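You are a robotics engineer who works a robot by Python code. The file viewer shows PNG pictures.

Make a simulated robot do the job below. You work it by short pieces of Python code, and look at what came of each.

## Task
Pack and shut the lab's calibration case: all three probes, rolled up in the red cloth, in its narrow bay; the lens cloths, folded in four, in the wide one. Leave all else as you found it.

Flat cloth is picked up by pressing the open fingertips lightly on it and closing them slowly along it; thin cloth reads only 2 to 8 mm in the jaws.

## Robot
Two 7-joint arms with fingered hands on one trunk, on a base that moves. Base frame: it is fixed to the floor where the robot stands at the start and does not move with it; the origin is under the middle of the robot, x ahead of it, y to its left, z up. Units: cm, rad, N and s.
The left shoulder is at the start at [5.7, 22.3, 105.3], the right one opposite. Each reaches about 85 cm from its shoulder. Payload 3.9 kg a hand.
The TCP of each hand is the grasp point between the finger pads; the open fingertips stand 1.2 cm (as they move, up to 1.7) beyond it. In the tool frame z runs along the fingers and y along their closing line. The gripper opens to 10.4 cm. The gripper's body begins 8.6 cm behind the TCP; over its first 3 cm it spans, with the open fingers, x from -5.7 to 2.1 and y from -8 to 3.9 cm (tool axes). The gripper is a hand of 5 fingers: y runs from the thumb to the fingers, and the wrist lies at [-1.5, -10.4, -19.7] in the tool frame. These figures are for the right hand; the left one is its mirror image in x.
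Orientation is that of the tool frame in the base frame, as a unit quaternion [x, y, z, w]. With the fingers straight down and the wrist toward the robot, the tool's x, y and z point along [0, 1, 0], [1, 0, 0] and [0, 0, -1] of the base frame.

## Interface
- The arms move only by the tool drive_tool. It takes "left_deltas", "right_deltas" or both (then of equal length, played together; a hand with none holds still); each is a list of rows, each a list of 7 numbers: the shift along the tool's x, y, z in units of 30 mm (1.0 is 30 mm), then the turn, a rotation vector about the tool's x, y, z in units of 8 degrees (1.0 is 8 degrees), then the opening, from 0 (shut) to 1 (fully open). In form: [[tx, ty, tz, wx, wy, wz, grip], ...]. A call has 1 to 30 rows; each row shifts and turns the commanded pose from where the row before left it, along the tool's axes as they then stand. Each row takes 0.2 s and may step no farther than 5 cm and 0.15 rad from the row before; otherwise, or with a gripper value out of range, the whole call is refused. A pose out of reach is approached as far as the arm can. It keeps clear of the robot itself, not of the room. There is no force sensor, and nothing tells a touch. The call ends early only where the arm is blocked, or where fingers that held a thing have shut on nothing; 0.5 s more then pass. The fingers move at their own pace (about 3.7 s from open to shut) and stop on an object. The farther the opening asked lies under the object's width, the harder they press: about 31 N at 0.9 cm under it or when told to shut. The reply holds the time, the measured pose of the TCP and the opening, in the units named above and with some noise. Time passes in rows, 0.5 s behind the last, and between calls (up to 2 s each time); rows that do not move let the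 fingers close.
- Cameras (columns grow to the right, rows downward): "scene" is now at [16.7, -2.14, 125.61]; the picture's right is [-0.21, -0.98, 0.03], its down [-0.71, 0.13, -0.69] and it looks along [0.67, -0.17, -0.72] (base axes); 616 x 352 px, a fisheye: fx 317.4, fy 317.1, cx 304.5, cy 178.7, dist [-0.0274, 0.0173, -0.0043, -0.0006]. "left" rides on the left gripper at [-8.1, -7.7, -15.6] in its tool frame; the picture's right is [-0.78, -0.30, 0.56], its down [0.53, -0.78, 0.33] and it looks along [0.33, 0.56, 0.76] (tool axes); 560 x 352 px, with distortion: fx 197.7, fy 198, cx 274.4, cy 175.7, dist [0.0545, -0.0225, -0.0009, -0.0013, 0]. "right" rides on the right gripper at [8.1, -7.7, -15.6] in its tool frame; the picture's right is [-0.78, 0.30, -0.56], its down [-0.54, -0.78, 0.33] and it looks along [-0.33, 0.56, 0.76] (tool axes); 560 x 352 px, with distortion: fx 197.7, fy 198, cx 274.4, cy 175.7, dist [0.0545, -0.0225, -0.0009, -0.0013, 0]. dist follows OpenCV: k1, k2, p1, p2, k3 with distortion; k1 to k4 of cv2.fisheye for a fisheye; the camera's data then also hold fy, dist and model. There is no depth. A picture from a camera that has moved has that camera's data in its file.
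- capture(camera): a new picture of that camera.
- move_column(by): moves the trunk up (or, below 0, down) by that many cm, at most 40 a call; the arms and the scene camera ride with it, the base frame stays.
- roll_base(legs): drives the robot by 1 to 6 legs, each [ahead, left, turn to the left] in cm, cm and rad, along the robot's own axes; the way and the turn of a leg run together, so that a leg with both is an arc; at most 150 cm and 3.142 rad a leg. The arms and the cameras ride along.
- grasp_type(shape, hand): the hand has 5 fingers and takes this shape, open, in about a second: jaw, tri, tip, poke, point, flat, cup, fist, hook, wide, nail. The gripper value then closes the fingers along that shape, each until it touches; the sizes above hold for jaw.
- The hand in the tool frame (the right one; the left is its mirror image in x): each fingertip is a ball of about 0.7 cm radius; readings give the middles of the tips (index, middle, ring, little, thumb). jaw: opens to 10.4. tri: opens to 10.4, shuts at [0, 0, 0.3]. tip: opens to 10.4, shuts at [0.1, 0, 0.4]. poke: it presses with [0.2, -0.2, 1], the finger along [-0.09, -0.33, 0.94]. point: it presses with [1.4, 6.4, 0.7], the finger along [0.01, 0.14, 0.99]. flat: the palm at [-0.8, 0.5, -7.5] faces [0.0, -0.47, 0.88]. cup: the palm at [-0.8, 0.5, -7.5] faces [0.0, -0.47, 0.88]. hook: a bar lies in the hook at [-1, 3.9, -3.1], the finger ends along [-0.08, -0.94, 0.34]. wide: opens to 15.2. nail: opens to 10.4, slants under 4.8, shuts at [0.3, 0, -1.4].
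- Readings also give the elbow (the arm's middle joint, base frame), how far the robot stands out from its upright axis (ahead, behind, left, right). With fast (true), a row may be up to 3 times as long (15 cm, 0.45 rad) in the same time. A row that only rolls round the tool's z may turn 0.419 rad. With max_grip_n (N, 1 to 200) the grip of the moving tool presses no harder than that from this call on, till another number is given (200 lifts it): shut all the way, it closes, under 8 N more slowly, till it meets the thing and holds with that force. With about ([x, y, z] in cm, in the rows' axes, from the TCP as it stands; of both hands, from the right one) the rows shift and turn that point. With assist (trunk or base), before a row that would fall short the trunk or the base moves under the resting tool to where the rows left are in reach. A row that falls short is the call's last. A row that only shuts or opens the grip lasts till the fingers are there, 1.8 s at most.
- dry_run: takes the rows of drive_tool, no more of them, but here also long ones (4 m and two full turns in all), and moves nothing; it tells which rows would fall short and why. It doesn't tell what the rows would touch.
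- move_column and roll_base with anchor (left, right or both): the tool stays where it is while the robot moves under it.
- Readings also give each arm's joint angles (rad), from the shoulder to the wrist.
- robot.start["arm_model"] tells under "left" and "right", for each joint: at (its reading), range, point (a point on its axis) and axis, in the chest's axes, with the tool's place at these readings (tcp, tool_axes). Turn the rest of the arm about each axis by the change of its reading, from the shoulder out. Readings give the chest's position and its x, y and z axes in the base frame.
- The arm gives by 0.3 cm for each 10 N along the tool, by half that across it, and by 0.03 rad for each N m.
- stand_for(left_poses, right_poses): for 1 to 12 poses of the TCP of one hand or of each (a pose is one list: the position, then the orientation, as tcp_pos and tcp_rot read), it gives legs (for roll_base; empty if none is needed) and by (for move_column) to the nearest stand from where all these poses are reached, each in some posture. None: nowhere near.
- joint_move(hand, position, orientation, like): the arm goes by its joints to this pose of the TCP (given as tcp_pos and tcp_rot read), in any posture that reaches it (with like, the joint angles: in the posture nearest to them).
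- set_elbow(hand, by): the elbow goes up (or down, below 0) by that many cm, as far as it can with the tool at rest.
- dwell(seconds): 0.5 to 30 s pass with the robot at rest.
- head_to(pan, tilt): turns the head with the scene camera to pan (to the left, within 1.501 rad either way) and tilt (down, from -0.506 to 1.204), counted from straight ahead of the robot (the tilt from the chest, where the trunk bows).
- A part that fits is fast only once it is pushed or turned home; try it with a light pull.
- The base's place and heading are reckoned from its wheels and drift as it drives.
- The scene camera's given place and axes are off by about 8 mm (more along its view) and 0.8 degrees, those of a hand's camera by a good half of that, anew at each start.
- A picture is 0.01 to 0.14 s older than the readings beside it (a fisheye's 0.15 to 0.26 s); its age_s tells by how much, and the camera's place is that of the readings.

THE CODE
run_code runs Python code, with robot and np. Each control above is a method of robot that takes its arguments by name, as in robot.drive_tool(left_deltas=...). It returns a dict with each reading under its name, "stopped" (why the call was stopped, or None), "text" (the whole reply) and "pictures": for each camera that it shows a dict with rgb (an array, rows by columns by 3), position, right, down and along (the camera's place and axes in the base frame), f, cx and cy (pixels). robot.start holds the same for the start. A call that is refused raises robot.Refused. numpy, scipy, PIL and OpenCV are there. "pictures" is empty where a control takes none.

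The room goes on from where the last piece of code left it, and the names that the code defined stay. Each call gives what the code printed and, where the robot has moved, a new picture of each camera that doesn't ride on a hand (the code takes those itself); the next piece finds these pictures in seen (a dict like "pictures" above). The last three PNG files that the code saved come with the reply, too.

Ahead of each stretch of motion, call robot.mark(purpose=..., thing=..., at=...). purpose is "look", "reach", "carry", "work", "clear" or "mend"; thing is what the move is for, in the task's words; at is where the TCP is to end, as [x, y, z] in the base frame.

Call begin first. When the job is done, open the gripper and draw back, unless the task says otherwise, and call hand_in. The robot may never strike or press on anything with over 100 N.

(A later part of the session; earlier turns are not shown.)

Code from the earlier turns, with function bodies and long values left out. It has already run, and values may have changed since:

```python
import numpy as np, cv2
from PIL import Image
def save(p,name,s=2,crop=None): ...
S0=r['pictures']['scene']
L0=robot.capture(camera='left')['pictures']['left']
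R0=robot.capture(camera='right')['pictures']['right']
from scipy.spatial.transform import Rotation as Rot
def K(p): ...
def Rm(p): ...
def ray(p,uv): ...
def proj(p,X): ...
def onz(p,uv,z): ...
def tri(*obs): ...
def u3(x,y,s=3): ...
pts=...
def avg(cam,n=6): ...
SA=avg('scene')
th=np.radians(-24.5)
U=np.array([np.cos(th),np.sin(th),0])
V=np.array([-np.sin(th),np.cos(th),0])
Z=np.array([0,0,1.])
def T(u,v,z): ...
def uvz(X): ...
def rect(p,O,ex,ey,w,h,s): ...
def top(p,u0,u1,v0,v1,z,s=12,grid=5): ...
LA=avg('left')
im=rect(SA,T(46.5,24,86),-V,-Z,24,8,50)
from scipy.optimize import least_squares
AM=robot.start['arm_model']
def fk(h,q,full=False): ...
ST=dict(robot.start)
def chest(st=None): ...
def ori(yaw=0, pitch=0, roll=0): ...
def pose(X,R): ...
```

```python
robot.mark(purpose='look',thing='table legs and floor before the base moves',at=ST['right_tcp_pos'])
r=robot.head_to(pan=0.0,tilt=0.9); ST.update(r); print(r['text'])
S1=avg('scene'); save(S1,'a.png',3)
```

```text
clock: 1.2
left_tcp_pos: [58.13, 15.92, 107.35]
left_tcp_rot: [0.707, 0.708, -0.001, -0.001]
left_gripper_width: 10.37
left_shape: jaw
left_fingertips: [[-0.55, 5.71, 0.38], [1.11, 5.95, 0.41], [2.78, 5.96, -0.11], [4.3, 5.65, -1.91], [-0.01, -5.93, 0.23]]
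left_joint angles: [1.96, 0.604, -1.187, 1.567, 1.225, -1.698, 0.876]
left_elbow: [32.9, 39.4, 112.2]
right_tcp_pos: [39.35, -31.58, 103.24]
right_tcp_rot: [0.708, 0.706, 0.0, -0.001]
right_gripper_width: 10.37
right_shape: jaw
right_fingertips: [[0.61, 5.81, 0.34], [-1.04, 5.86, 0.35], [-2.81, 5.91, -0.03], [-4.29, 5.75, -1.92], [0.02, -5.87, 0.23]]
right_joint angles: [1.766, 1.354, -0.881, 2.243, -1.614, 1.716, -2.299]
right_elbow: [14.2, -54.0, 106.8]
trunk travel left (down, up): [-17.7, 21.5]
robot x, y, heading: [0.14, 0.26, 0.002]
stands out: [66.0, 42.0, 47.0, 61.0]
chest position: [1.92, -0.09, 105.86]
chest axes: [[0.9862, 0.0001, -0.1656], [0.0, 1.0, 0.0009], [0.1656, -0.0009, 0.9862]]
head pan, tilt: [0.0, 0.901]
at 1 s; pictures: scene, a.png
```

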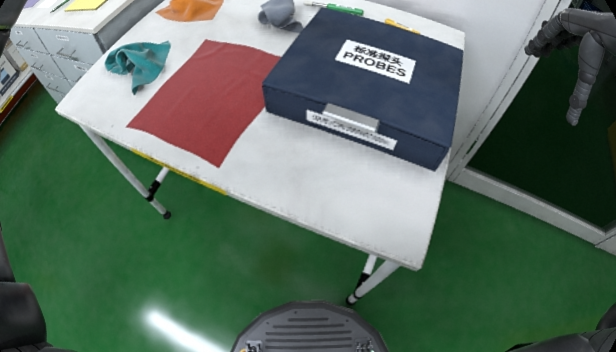

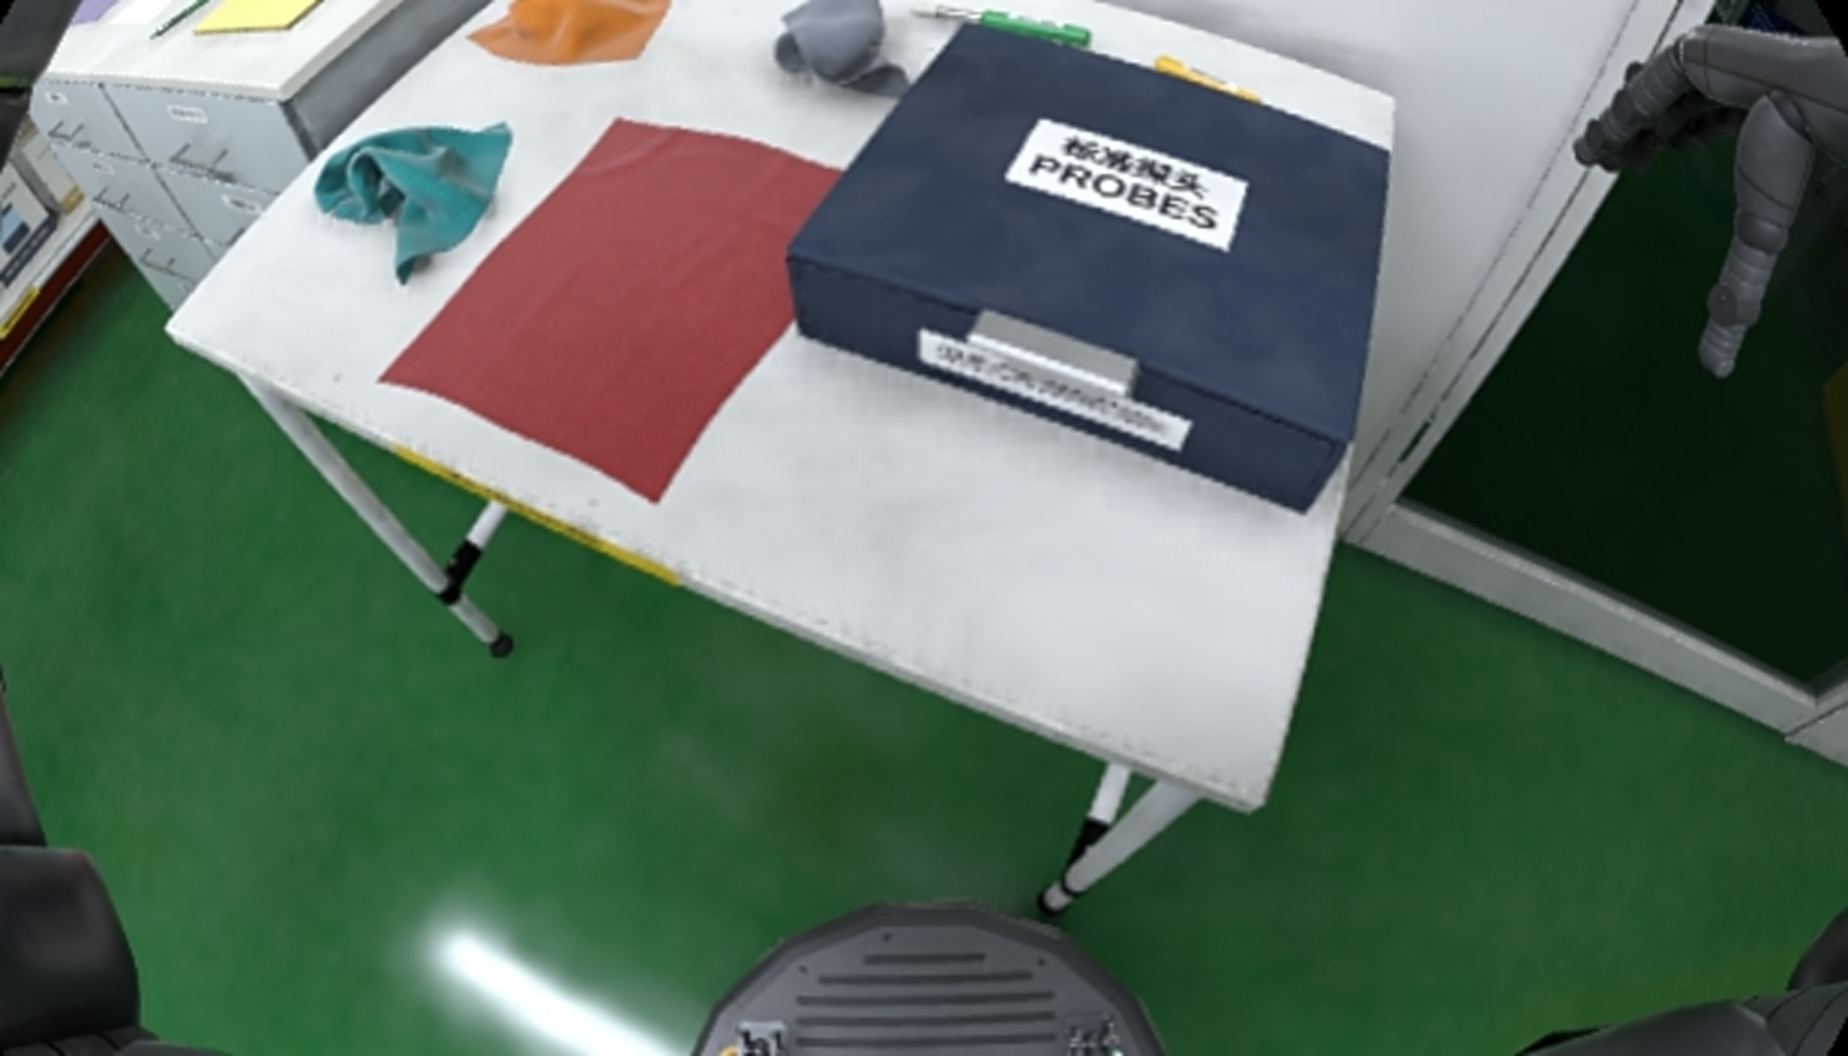

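```python
def ik(h,X,R,c,C,q0=None,w=0.02):
    m=AM[h]; lo,hi=np.array(m['range']).T
    Xc=C.T@(X-c); Rc=C.T@R
    q0=np.clip(np.array(ST[h+'_joint angles'] if q0 is None else q0),lo+.02,hi-.02)
    def f(q):
        p,Rr=fk(h,q); return np.r_[p-Xc,20*Rot.from_matrix(Rc.T@Rr).as_rotvec(),w*(q-q0)]
    s=least_squares(f,q0,bounds=(lo+.01,hi-.01),max_nfev=60)
    return s.x,np.linalg.norm(s.fun[:6])
c0,C0=chest(robot.start)
def standpose(u0,v0,hd=-24.5):
    Rz=Rot.from_rotvec(Z*np.radians(hd)).as_matrix(); return T(u0,v0,0)+Rz@c0,Rz@C0
for u0,v0 in[(6,36),(10,36),(13,36),(10,30)]:
    c,C=standpose(u0,v0); print('stand',u0,v0)
    for nm,h,X,R in [('green','right',T(88,27,79),ori(3)),('yel','right',T(86,10,79),ori(-12)),('putfar','right',T(56,43,80),ori(0)),('putnear','right',T(40,43,80),ori(0)),('putnearL','left',T(40,43,80),ori(0)),('tab','right',T(45,12,86),ori(0,60))]:
        q,e=ik(h,X,R,c,C); p,_,P=fk(h,q,True); print('  ',nm,round(e,2),q,'wrist(chest)',P[5])
print(onz(S1,u3(920,903),25),onz(S1,u3(1050,920),25),onz(S1,u3(1050,902),1.5))
Image.fromarray(rect(S1,T(46.5,24,86),-V,-Z,24,8,50)).save('c.png')
```

```text
stand 6 36
   green 3.07 [ 1.61 -0.11 -1.45  0.13 -1.89  0.73 -2.87] wrist(chest) [ 65.99 -11.65   2.97]
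   yel 0.78 [ 1.59  0.1  -0.94  0.13 -2.38  0.85 -2.85] wrist(chest) [ 66.77 -25.16   3.77]
   putfar 0.0 [ 1.52  0.13 -1.51  1.72 -2.43  1.62 -1.61] wrist(chest) [38.14  5.58  0.17]
   putnear 0.0 [ 1.54  0.03 -1.64  2.15 -2.35  1.93 -1.13] wrist(chest) [22.36  5.58 -2.47]
   putnearL 0.33 [ 1.29  0.5  -1.44  2.5   0.61 -2.    1.71] wrist(chest) [22.68  8.27 -2.39]
   tab 8.84 [ 2.34  2.39 -2.56  2.5  -2.85  0.04 -2.52] wrist(chest) [ 17.25 -37.57 -12.01]
stand 10 36
   green 0.14 [ 1.61 -0.12 -1.2   0.13 -2.12  0.86 -2.89] wrist(chest) [ 65.83 -10.99   3.78]
   yel 0.0 [ 1.52  0.39 -1.25  0.74 -2.24  1.03 -2.52] wrist(chest) [ 63.86 -25.21   3.5 ]
   putfar 0.0 [ 1.47  0.13 -1.49  1.85 -2.47  1.74 -1.54] wrist(chest) [34.19  5.58 -0.49]
   putnear 0.0 [ 1.65 -0.06 -1.73  2.22 -2.23  1.92 -0.92] wrist(chest) [18.42  5.58 -3.14]
   putnearL 2.45 [ 1.51  0.37 -1.65  2.5   0.82 -2.    2.01] wrist(chest) [20.54  5.82 -2.63]
   tab 8.41 [ 2.22  2.5  -2.56  2.5  -2.85 -0.14 -2.61] wrist(chest) [ 14.2  -37.6  -14.68]
stand 13 36
   green 0.0 [ 1.55  0.15 -1.35  0.72 -2.19  1.   -2.54] wrist(chest) [ 63.05 -10.96   3.36]
   yel 0.0 [ 1.49  0.51 -1.29  1.   -2.26  1.09 -2.38] wrist(chest) [ 60.9  -25.21   3.01]
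   putfar 0.0 [ 1.56  0.12 -1.6   1.94 -2.38  1.73 -1.38] wrist(chest) [31.24  5.58 -0.99]
   putnear 0.0 [ 1.65 -0.13 -1.74  2.27 -2.19  1.98 -0.81] wrist(chest) [15.46  5.58 -3.63]
   putnearL 3.79 [ 1.63  0.22 -1.76  2.5   0.97 -2.    2.24] wrist(chest) [18.2   3.84 -3.15]
   tab 8.24 [ 2.11  2.56 -2.56  2.5  -2.84 -0.27 -2.67] wrist(chest) [ 11.87 -37.54 -16.12]
stand 10 30
   green 1.12 [ 1.61 -0.21 -1.31  0.13 -2.11  0.83 -2.76] wrist(chest) [64.58 -5.4   3.29]
   yel 0.0 [ 1.55  0.3  -1.35  0.74 -2.24  1.05 -2.39] wrist(chest) [ 63.86 -19.21   3.5 ]
   putfar 0.0 [ 1.53 -0.05 -1.55  1.66 -2.42  1.69 -1.49] wrist(chest) [34.19 11.58 -0.49]
   putnear 0.0 [ 1.55 -0.21 -1.67  2.02 -2.3   1.98 -1.03] wrist(chest) [18.42 11.58 -3.14]
   putnearL 5.08 [ 1.31  0.61 -1.41  2.5   0.8  -2.    1.68] wrist(chest) [24.19 10.4  -1.6 ]
   tab 12.46 [ 2.12  2.27 -2.56  2.5  -2.39 -0.23 -2.99] wrist(chest) [ 15.79 -37.32 -13.73]
[26.82 -0.6  25.  ] [ 24.73 -13.9   25.  ] [ 29.37 -17.26   1.5 ]
at 1 s; pictures: c.png
```

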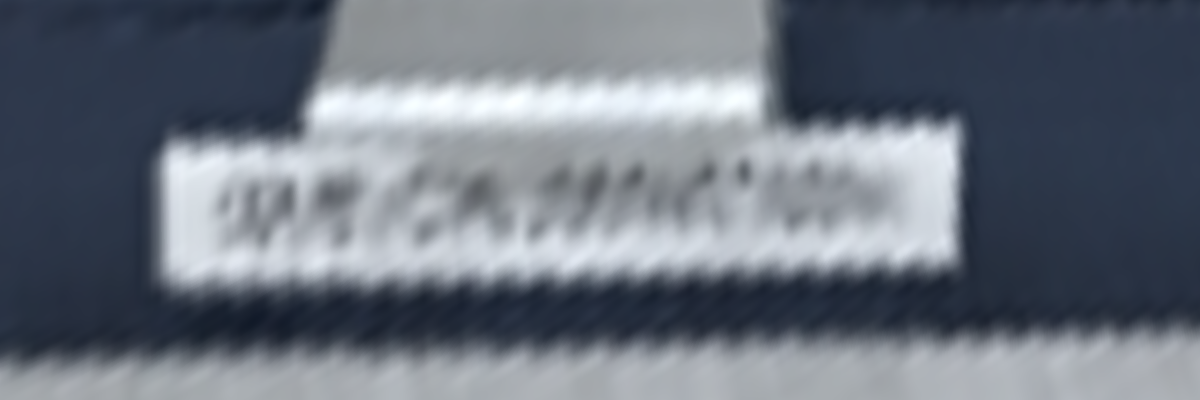

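```python
def leg_to(X,hd):
    x,y,h=ST['robot x, y, heading']; d=np.array([X[0]-x,X[1]-y]); t=hd-h
    d=np.array([[np.cos(h),np.sin(h)],[-np.sin(h),np.cos(h)]])@d
    Vm=np.eye(2) if abs(t)<1e-6 else np.array([[np.sin(t),-(1-np.cos(t))],[1-np.cos(t),np.sin(t)]])/t
    a=np.linalg.solve(Vm,d); return [float(a[0]),float(a[1]),float(t)]
lg=leg_to(T(12,38,0),th); print(lg)
robot.mark(purpose='reach',thing='probes behind the case',at=T(51,6.4,103).tolist())
r=robot.roll_base(legs=[lg]); ST.update(r); print(r['text'])
print(uvz([*ST['robot x, y, heading'][:2],0]))
S2=avg('scene');L2=avg('left');R2=avg('right')
save(S2,'a.png',3);save(L2,'b.png',3);save(R2,'c.png',3)
```

```text
[19.89481306314037, 34.55022038257478, -0.4296056667386107]
clock: 4.1
left_tcp_pos: [86.1, 19.28, 107.31]
left_tcp_rot: [0.843, 0.538, -0.001, -0.001]
left_gripper_width: 10.37
left_shape: jaw
left_fingertips: [[-0.55, 5.71, 0.38], [1.11, 5.95, 0.41], [2.78, 5.96, -0.11], [4.3, 5.65, -1.91], [-0.01, -5.93, 0.23]]
left_joint angles: [1.96, 0.604, -1.187, 1.567, 1.225, -1.698, 0.876]
left_elbow: [73.1, 51.2, 112.2]
right_tcp_pos: [49.0, -15.84, 103.25]
right_tcp_rot: [0.844, 0.537, 0.0, -0.001]
right_gripper_width: 10.37
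right_shape: jaw
right_fingertips: [[0.61, 5.81, 0.34], [-1.04, 5.86, 0.35], [-2.81, 5.91, -0.03], [-4.29, 5.75, -1.92], [0.02, -5.87, 0.23]]
right_joint angles: [1.768, 1.354, -0.881, 2.243, -1.614, 1.716, -2.3]
right_elbow: [16.7, -25.5, 106.8]
trunk travel left (down, up): [-17.7, 21.5]
robot x, y, heading: [26.56, 29.28, -0.436]
stands out: [66.0, 42.0, 47.0, 61.0]
chest position: [28.41, 28.54, 105.85]
chest axes: [[0.8936, -0.4172, -0.1659], [0.4231, 0.9061, 0.0005], [0.1502, -0.0706, 0.9861]]
head pan, tilt: [0.0, 0.902]
[12.03 37.66  0.  ]
at 4 s; pictures: scene, a.png, b.png, c.png
```

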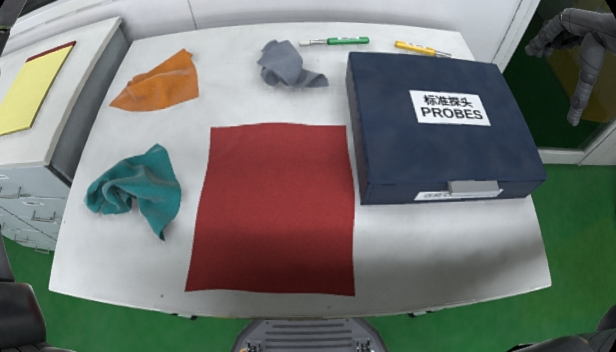

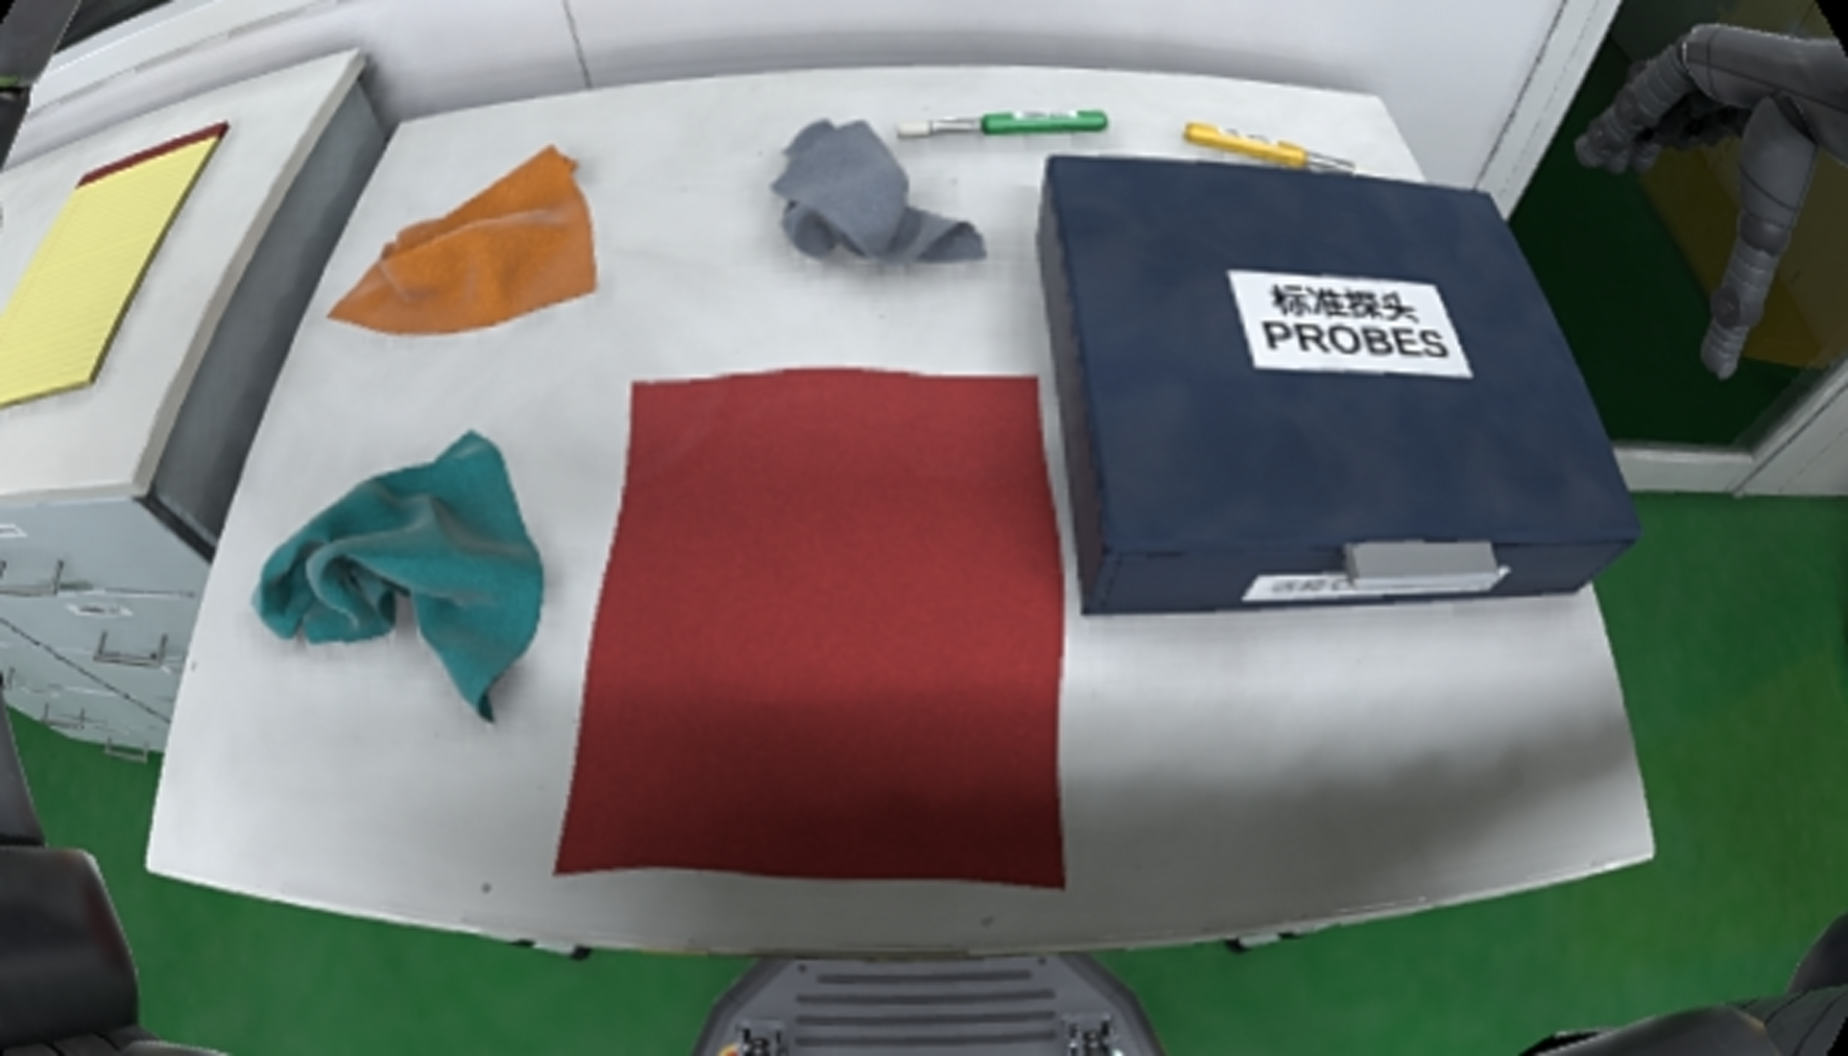

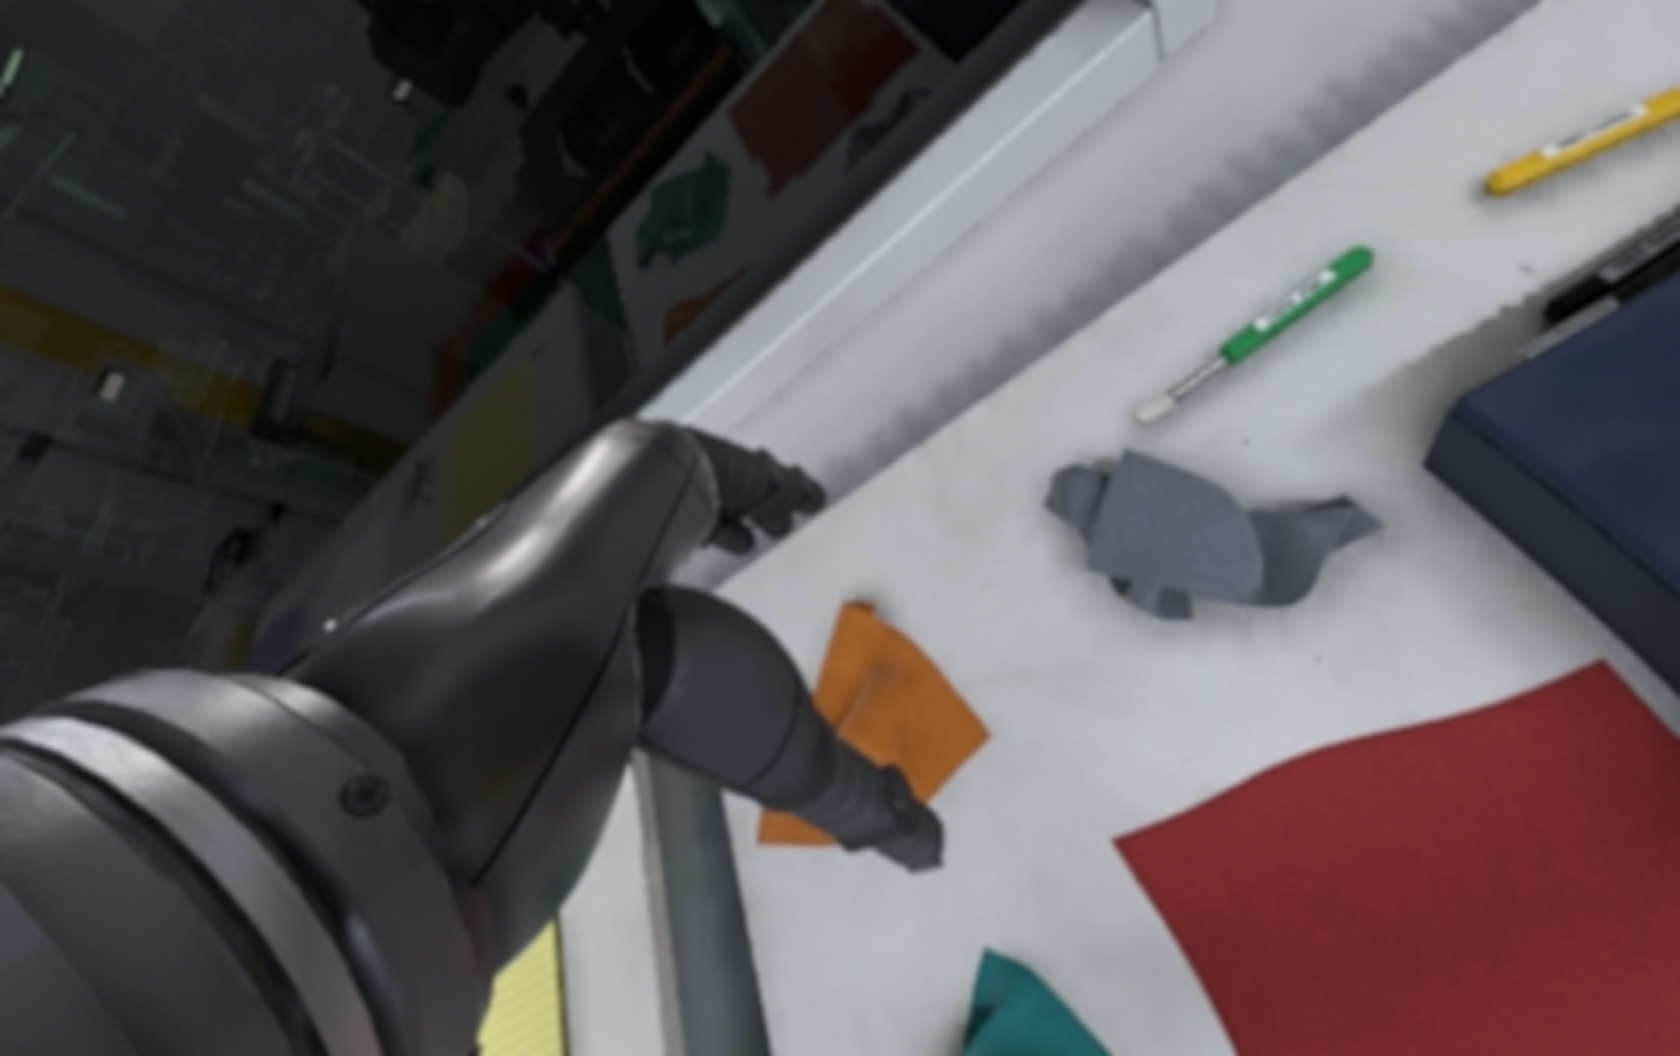

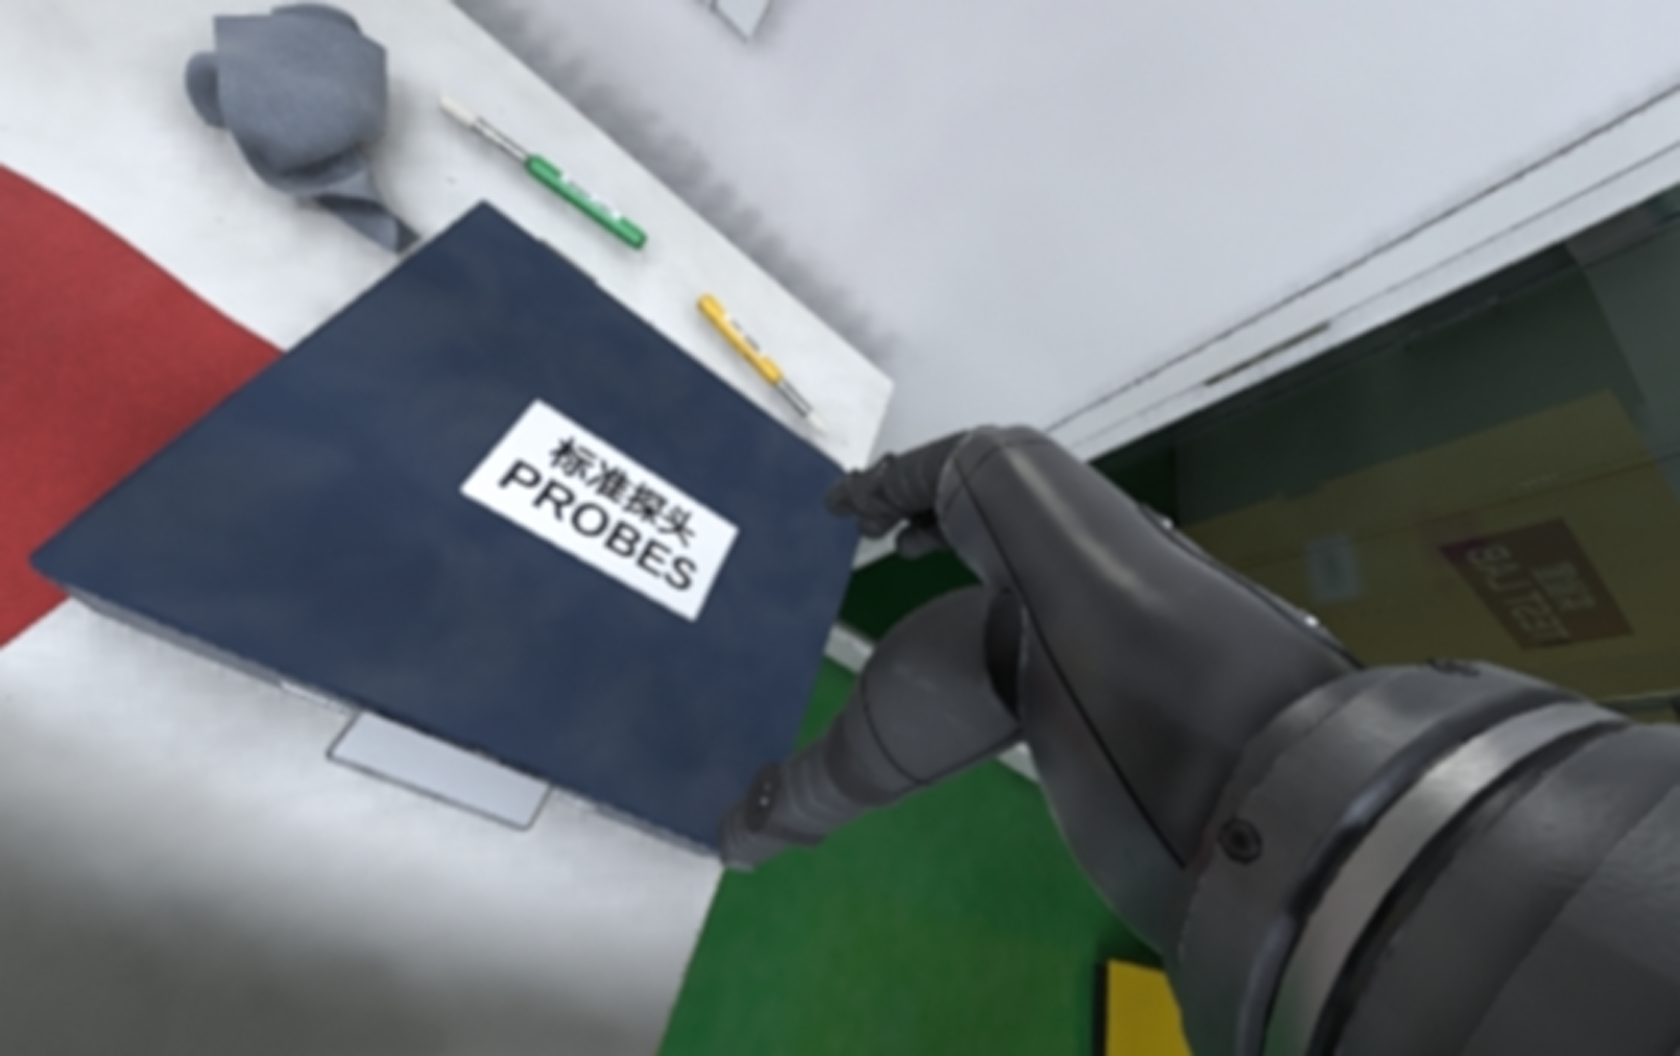

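```python
PIC={'S0':(S0,'scene',0),'S1':(S1,'scene',0),'L0':(L0,'left',0),'R0':(R0,'right',0),'S2':(S2,'scene',1),'L2':(L2,'left',1),'R2':(R2,'right',1)}
OBS={
'red FL':('t',{'S0':(229,712),'L0':(850,906),'S1':(379,381),'S2':(554,875)}),
'red FR':('t',{'S0':(511,826),'L0':(1252,1001),'S1':(657,504),'S2':(1065,889)}),
'red BL':('t',{'S0':(432,428),'L0':(867,537),'S1':(617,118),'S2':(633,381),'L2':(1113,840)}),
'red BR':('t',{'L0':(1172,485),'S2':(1038,376),'L2':(1603,659)}),
'table FL':('t',{'S0':(20,655),'L0':(598,893),'S1':(165,326),'S2':(146,868)}),
'table BR':('t',{'S0':(1186,297),'R0':(903,390),'S1':(1393,98),'S2':(1380,97),'R2':(893,381)}),
'table FR':('t',{'R0':(103,925),'S2':(1655,853)}),
'spot1':('t',{'S0':(188,710),'L0':(806,913),'S1':(337,378),'S2':(487,887)}),
'spot2':('t',{'S0':(450,829),'L0':(1176,1015),'S1':(593,502),'S2':(987,921)}),
'spot3':('t',{'L0':(1079,298),'L2':(1246,441),'R2':(451,180)}),
'spot4':('t',{'L0':(1331,203),'L2':(1527,268)}),
'lid FL':('l',{'S0':(605,560),'L0':(1237,708),'R0':(57,44),'S1':(789,250),'R2':(30,556)}),
'lid BL':('l',{'S0':(752,299),'L0':(1154,275),'R0':(563,48),'S1':(965,24),'S2':(1049,155),'L2':(1460,398),'R2':(484,200)}),
'lid BR':('l',{'S0':(1183,359),'R0':(816,410),'S1':(1390,152),'S2':(1490,192)}),
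'base FR':('t',{'S0':(1150,740),'R0':(474,635),'S1':(1305,513)}),
'base FL':('t',{'S0':(629,642),'S1':(800,335),'S2':(1083,614)}),
'label BL':('l',{'S0':(834,392),'L0':(1386,352),'R0':(516,166),'S1':(1040,119),'S2':(1228,270),'R2':(538,400)}),
'label FL':('l',{'S0':(807,462),'L0':(1430,478),'R0':(404,177),'S1':(1005,179),'S2':(1257,367),'R2':(460,489)}),
'label BR':('l',{'S0':(1045,420),'R0':(651,349),'S1':(1247,181),'S2':(1435,284),'R2':(738,529)}),
'label FR':('l',{'S0':(1033,497),'R0':(560,383),'S1':(1228,250),'S2':(1472,377),'R2':(694,620)}),
'tab FL':('',{'S0':(789,630),'L0':(1624,760),'R0':(160,263),'S1':(968,335),'S2':(1356,577),'R2':(330,754)}),
'tab FR':('',{'S0':(951,655),'R0':(277,422),'S1':(1128,386),'S2':(1498,574),'R2':(527,828)}),
'green end':('',{'S0':(880,292),'L0':(1240,160),'R0':(706,181),'S2':(1108,121),'L2':(1370,254),'R2':(644,243)}),
'green neck':('',{'S0':(775,288),'L0':(1104,225),'R0':(640,90),'S2':(982,124),'L2':(1226,355),'R2':(528,160)}),
'green tip':('',{'S0':(706,289),'L0':(1027,266),'R0':(591,36),'S2':(897,131),'L2':(1137,420),'R2':(442,101)}),
'yel end':('',{'S0':(947,309),'L0':(1352,122),'R0':(741,236),'S2':(1186,131),'L2':(1487,187),'R2':(701,298)}),
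'yel neck':('',{'L0':(1555,70),'R0':(782,322),'S2':(1306,157),'R2':(777,379)}),
'orange FR':('t',{'S0':(447,364),'L0':(831,467),'S1':(641,59),'S2':(597,291),'L2':(991,736)}),
'orange FL':('t',{'S0':(287,345),'S1':(468,37),'S2':(327,316),'L2':(757,843)}),
'teal':('',{'S0':(329,437),'L0':(777,580),'S1':(508,123),'S2':(472,429),'L2':(987,948)}),
}
OBS={k:(t,{n:u3(*xy) for n,xy in o.items()}) for k,(t,o) in OBS.items()}
CAL={c:np.zeros(6) for c in('scene','left','right')}
def cal(p,cam,off=None,be=None):
    off=CAL[cam] if off is None else off
    R=Rm(p); q=dict(p); pos=p['position']+R@off[:3]; R=R@Rot.from_rotvec(off[3:]).as_matrix()
    if be is not None:
        Rz=Rot.from_rotvec(Z*be[2]).as_matrix(); c_=T(50,30,0); pos=Rz@(pos-c_)+c_+np.r_[be[:2],0]; R=Rz@R
    q['position']=pos;q['right'],q['down'],q['along']=R.T; return q
def BA(cur=1,verbose=True,zprior=None):
    global PT,ZT,ZL,BE
    names=list(OBS); cams=['scene','left','right']; stands=sorted({s for _,_,s in PIC.values()}-{cur})
    X0=[tri(*[(cal(PIC[n][0],PIC[n][1]),uv) for n,uv in OBS[k][1].items()])[0] for k in names]
    x0=np.r_[np.concatenate([CAL[c] for c in cams]),78,86,np.zeros(3*len(stands)),np.ravel(X0)]; n0=20+3*len(stands)
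    def f(x,det=False):
        offs=dict(zip(cams,x[:18].reshape(3,6))); be={s:x[20+3*i:23+3*i] for i,s in enumerate(stands)}; X=x[n0:].reshape(-1,3); res=[];D={}
        for n,(p,c,s) in PIC.items():
            idx=[i for i,k in enumerate(names) if n in OBS[k][1]]
            if not idx: continue
            e=proj(cal(p,c,offs[c],be.get(s)),X[idx]).reshape(-1,2)-np.array([OBS[names[i]][1][n] for i in idx]); res.append(e.ravel()/0.5)
            for i,ee in zip(idx,e): D[names[i],n]=ee
        for i,k in enumerate(names):
            if OBS[k][0]=='t': res.append([(X[i,2]-x[18])/0.15])
            if OBS[k][0]=='l': res.append([(X[i,2]-x[19])/0.1])
        res.append(offs['scene']/[.4,.4,.7,.009,.009,.009]);res.append(offs['left']/[.25,.25,.4,.005,.005,.005]);res.append(offs['right']/[.25,.25,.4,.005,.005,.005])
        for s in stands: res.append(be[s]/[1,1,.02])
        if zprior: res.append([(x[18]-zprior[0])/zprior[1]])
        return D if det else np.concatenate(res)
    s=least_squares(f,x0,loss='soft_l1',x_scale='jac',max_nfev=40)
    for c,o in zip(cams,s.x[:18].reshape(3,6)): CAL[c]=o.copy()
    ZT,ZL=s.x[18:20]; PT=dict(zip(names,s.x[n0:].reshape(-1,3))); BE={st:s.x[20+3*i:23+3*i] for i,st in enumerate(stands)}
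    cov=np.linalg.inv(s.jac.T@s.jac)
    print({c:(CAL[c][:3],np.degrees(CAL[c][3:])) for c in cams},'ZT',ZT,np.sqrt(cov[18,18]),'ZL',ZL,BE)
    D=f(s.x,True); print('rms',np.sqrt(np.mean([e@e for e in D.values()])),[(k,e) for k,e in D.items() if e@e>1.2])
    if verbose:
        for k in names: print(k,uvz(PT[k]))
BA()
```

```text
{'scene': (array([ 0.19,  0.69, -0.35]), array([-0.47, -0.24,  1.08])), 'left': (array([-0.22,  0.03, -0.18]), array([-0.09, -0.22,  0.46])), 'right': (array([ 0.24,  0.19, -0.4 ]), array([ 0.07,  0.48, -0.04]))} ZT 77.2369516158333 0.5568005650267166 ZL 85.3615090967482 {0: array([-0.2 , -0.4 , -0.01])}
rms 0.5840383967466434 [(('table FL', 'S0'), array([-0.65, -1.18])), (('orange FR', 'S1'), array([-1.51,  0.16])), (('lid FL', 'L0'), array([ 0.13, -1.51])), (('orange FR', 'L0'), array([ 1.06, -0.42])), (('tab FL', 'R0'), array([-3.04,  0.35])), (('tab FL', 'S2'), array([0.59, 1.25]))]
red FL [32.68 56.18 77.18]
red FR [32.03 30.67 77.23]
red BL [63.04 54.97 77.42]
red BR [62.47 29.59 77.31]
table FL [29.61 86.01 77.15]
table BR [96.77 -7.11 77.21]
table FR [28.7  -6.61 77.01]
spot1 [31.64 60.11 77.24]
spot2 [30.62 34.48 77.2 ]
spot3 [81.38 33.8  77.26]
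spot4 [81.72 17.08 77.22]
lid FL [46.51 28.37 85.2 ]
lid BL [74.4  28.18 85.28]
lid BR [74.02 -4.82 85.34]
base FR [46.23 -4.69 77.25]
base FL [46.53 28.55 77.23]
label BL [64.02 18.9  85.42]
label FL [56.86 18.9  85.4 ]
label BR [63.94  4.64 85.47]
label FR [56.76  4.67 85.37]
tab FL [44.15 16.23 85.25]
tab FR [44.05  7.56 85.41]
green end [87.92 21.31 78.21]
green neck [87.12 31.2  78.36]
green tip [86.93 37.95 77.69]
yel end [87.3  14.88 78.04]
yel neck [84.42  5.29 78.59]
orange FR [71.68 59.12 77.32]
orange FL [72.53 82.77 77.28]
teal [60.17 65.73 77.43]
at 4 s; pictures: none, as the robot has not moved
```

```python
from scipy.interpolate import CubicSpline, PchipInterpolator
from scipy.spatial.transform import RotationSpline, Slerp
CMD={}; TIPLOG=[]
def meas(h): return np.array(ST[h+'_tcp_pos']),Rot.from_quat(ST[h+'_tcp_rot']).as_matrix()
def sync(h,g=None):
    p,R=meas(h); CMD[h]=[p,R,CMD[h][2] if (g is None and h in CMD) else (1.0 if g is None else g)]
sync('left');sync('right')
def G(w): return float(np.clip(w/10.4,0,1))
def torows(h,poses):
    p,R,g=CMD[h]; rows=[]
    for P,Q,gg in poses:
        rows.append(list(map(float,np.r_[R.T@(P-p)/3,np.degrees(Rot.from_matrix(R.T@Q).as_rotvec())/8,gg]))); p,R=P,Q
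    return rows
def plan(paths,step=3.5,rstep=0.12,ease=True,n=None):
    # paths: {hand:[(pos,R or None,grip or None),...]} same count per hand
    H=list(paths); W={}
    for h in H:
        w=[tuple(CMD[h])]
        for P,Q,g in paths[h]: w.append((w[-1][0] if P is None else np.array(P,float),w[-1][1] if Q is None else Q,w[-1][2] if g is None else g))
        W[h]=w
    m=len(W[H[0]]); d=[max(max(np.linalg.norm(W[h][i+1][0]-W[h][i][0])/step,Rot.from_matrix(W[h][i][1].T@W[h][i+1][1]).magnitude()/rstep,0.3) for h in H) for i in range(m-1)]
    s=np.r_[0,np.cumsum(d)]; N=n or max(1,int(np.ceil(s[-1]*(1.2 if ease else 1))))
    while True:
        t=np.arange(1,N+1)/N
        if ease and N>2: t=t-0.6*np.sin(2*np.pi*t)/(2*np.pi)*0.5
        t=np.clip(t*s[-1],0,s[-1]); out={}; ok=True
        for h in H:
            P=PchipInterpolator(s,np.array([uvz(w[0]) for w in W[h]]))(t)@np.array([U,V,Z]); Q=Slerp(s,Rot.from_matrix([w[1] for w in W[h]]))(t).as_matrix()
            g=np.interp(t,s,[w[2] for w in W[h]]); out[h]=list(zip(P,Q,g))
            rw=np.array(torows(h,out[h]))
            if np.linalg.norm(rw[:,:3],axis=1).max()*3>4.9 or np.radians(np.linalg.norm(rw[:,3:6],axis=1).max()*8)>0.148: ok=False
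        if ok: return out
        N+=1
def status():
    for h in('left','right'):
        p,R=meas(h); e=Rot.from_matrix(R@CMD[h][1].T).as_rotvec()
        print(h,'at',uvz(p),'err',uvz(p-CMD[h][0]),'rot',np.degrees(uvz(e)).round(1),'w',ST[h+'_gripper_width'],'q',np.array(ST[h+'_joint angles']),'elb',uvz(ST[h+'_elbow']).round(0))
    print('chest',uvz(ST['chest position']),'clock',ST['clock'])
def upd(r):
    ST.update({k:v for k,v in r.items() if k!='pictures'})
    for h in('left','right'): TIPLOG.append((h,ST[h+'_shape'],ST[h+'_gripper_width'],ST[h+'_fingertips']))
def play(out,quiet=False,**kw):
    N=len(next(iter(out.values())))
    for a in range(0,N,30):
        r=robot.drive_tool(**{h+'_deltas':torows(h,out[h][a:a+30]) for h in out},**kw); upd(r)
        if r['stopped']:
            print('STOPPED',r['stopped']); print(r['text'][:600])
            for h in out: sync(h,out[h][a:a+30][-1][2])
            status(); return False
        for h in out: CMD[h]=list(out[h][a:a+30][-1])
        extra=[l for l in r['text'].split('\n') if l.split(':')[0] not in r and l.strip()]
        if extra: print(extra)
    if not quiet: status()
    return True
def dry(out):
    o=robot.dry_run(**{h+'_deltas':torows(h,out[h][:30]) for h in out}); print('DRY',len(next(iter(out.values()))),o['text']); return o
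def go(paths,step=3.5,rstep=0.12,ease=True,n=None,quiet=False,**kw): return play(plan(paths,step,rstep,ease,n),quiet,**kw)
def cat(*outs): return {h:sum([o[h] for o in outs],[]) for h in outs[0]}
def mark(p,t,X): robot.mark(purpose=p,thing=t,at=[float(x) for x in X])
def snap(cam,n=4):
    p=avg(cam,n); return p
o=plan({'right':[(T(72,8,98),ori(-10),G(6)),(T(85.5,10.2,90),ori(-16),G(4))]}); dry(o)
```

```text
DRY 13 every row is in reach
right fingertips at the last pose, as now bent (base frame): [[86.7, -29.4, 89.9], [85.7, -30.8, 89.8], [84.6, -32.1, 90.2], [83.5, -33.1, 92.1], [77.5, -22.3, 89.9]]
at 4 s; pictures: scene
```

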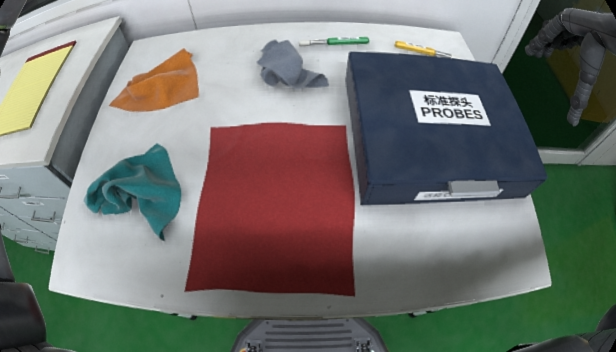

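```python
mark('reach','yellow probe',T(85.8,10.1,78.7))
play(o); print(ST['right_fingertips'])
R3=snap('right');save(R3,'a.png',3); S3=snap('scene'); save(S3,'b.png',3)
```

```text
left at [ 70.27  53.27 107.38] err [-0.08  0.02  0.07] rot [ 0.1 -0.1 -0. ] w 10.37 q [ 1.96  0.61 -1.19  1.57  1.23 -1.7   0.88] elb [ 45.  77. 112.]
right at [85.44 10.18 90.07] err [-0.06 -0.02  0.07] rot [0. 0. 0.] w 4.02 q [ 1.65  0.5  -1.19  0.98 -2.25  1.31 -2.43] elb [ 47.   1. 104.]
chest [ 14.13  37.78 105.86] clock 7.3
[[0.56, 2.59, 0.37], [-1.11, 2.73, 0.3], [-2.66, 2.78, -0.01], [-4.37, 3.05, -1.15], [-0.09, -2.7, 0.32]]
at 7 s; pictures: scene, a.png, b.png
```

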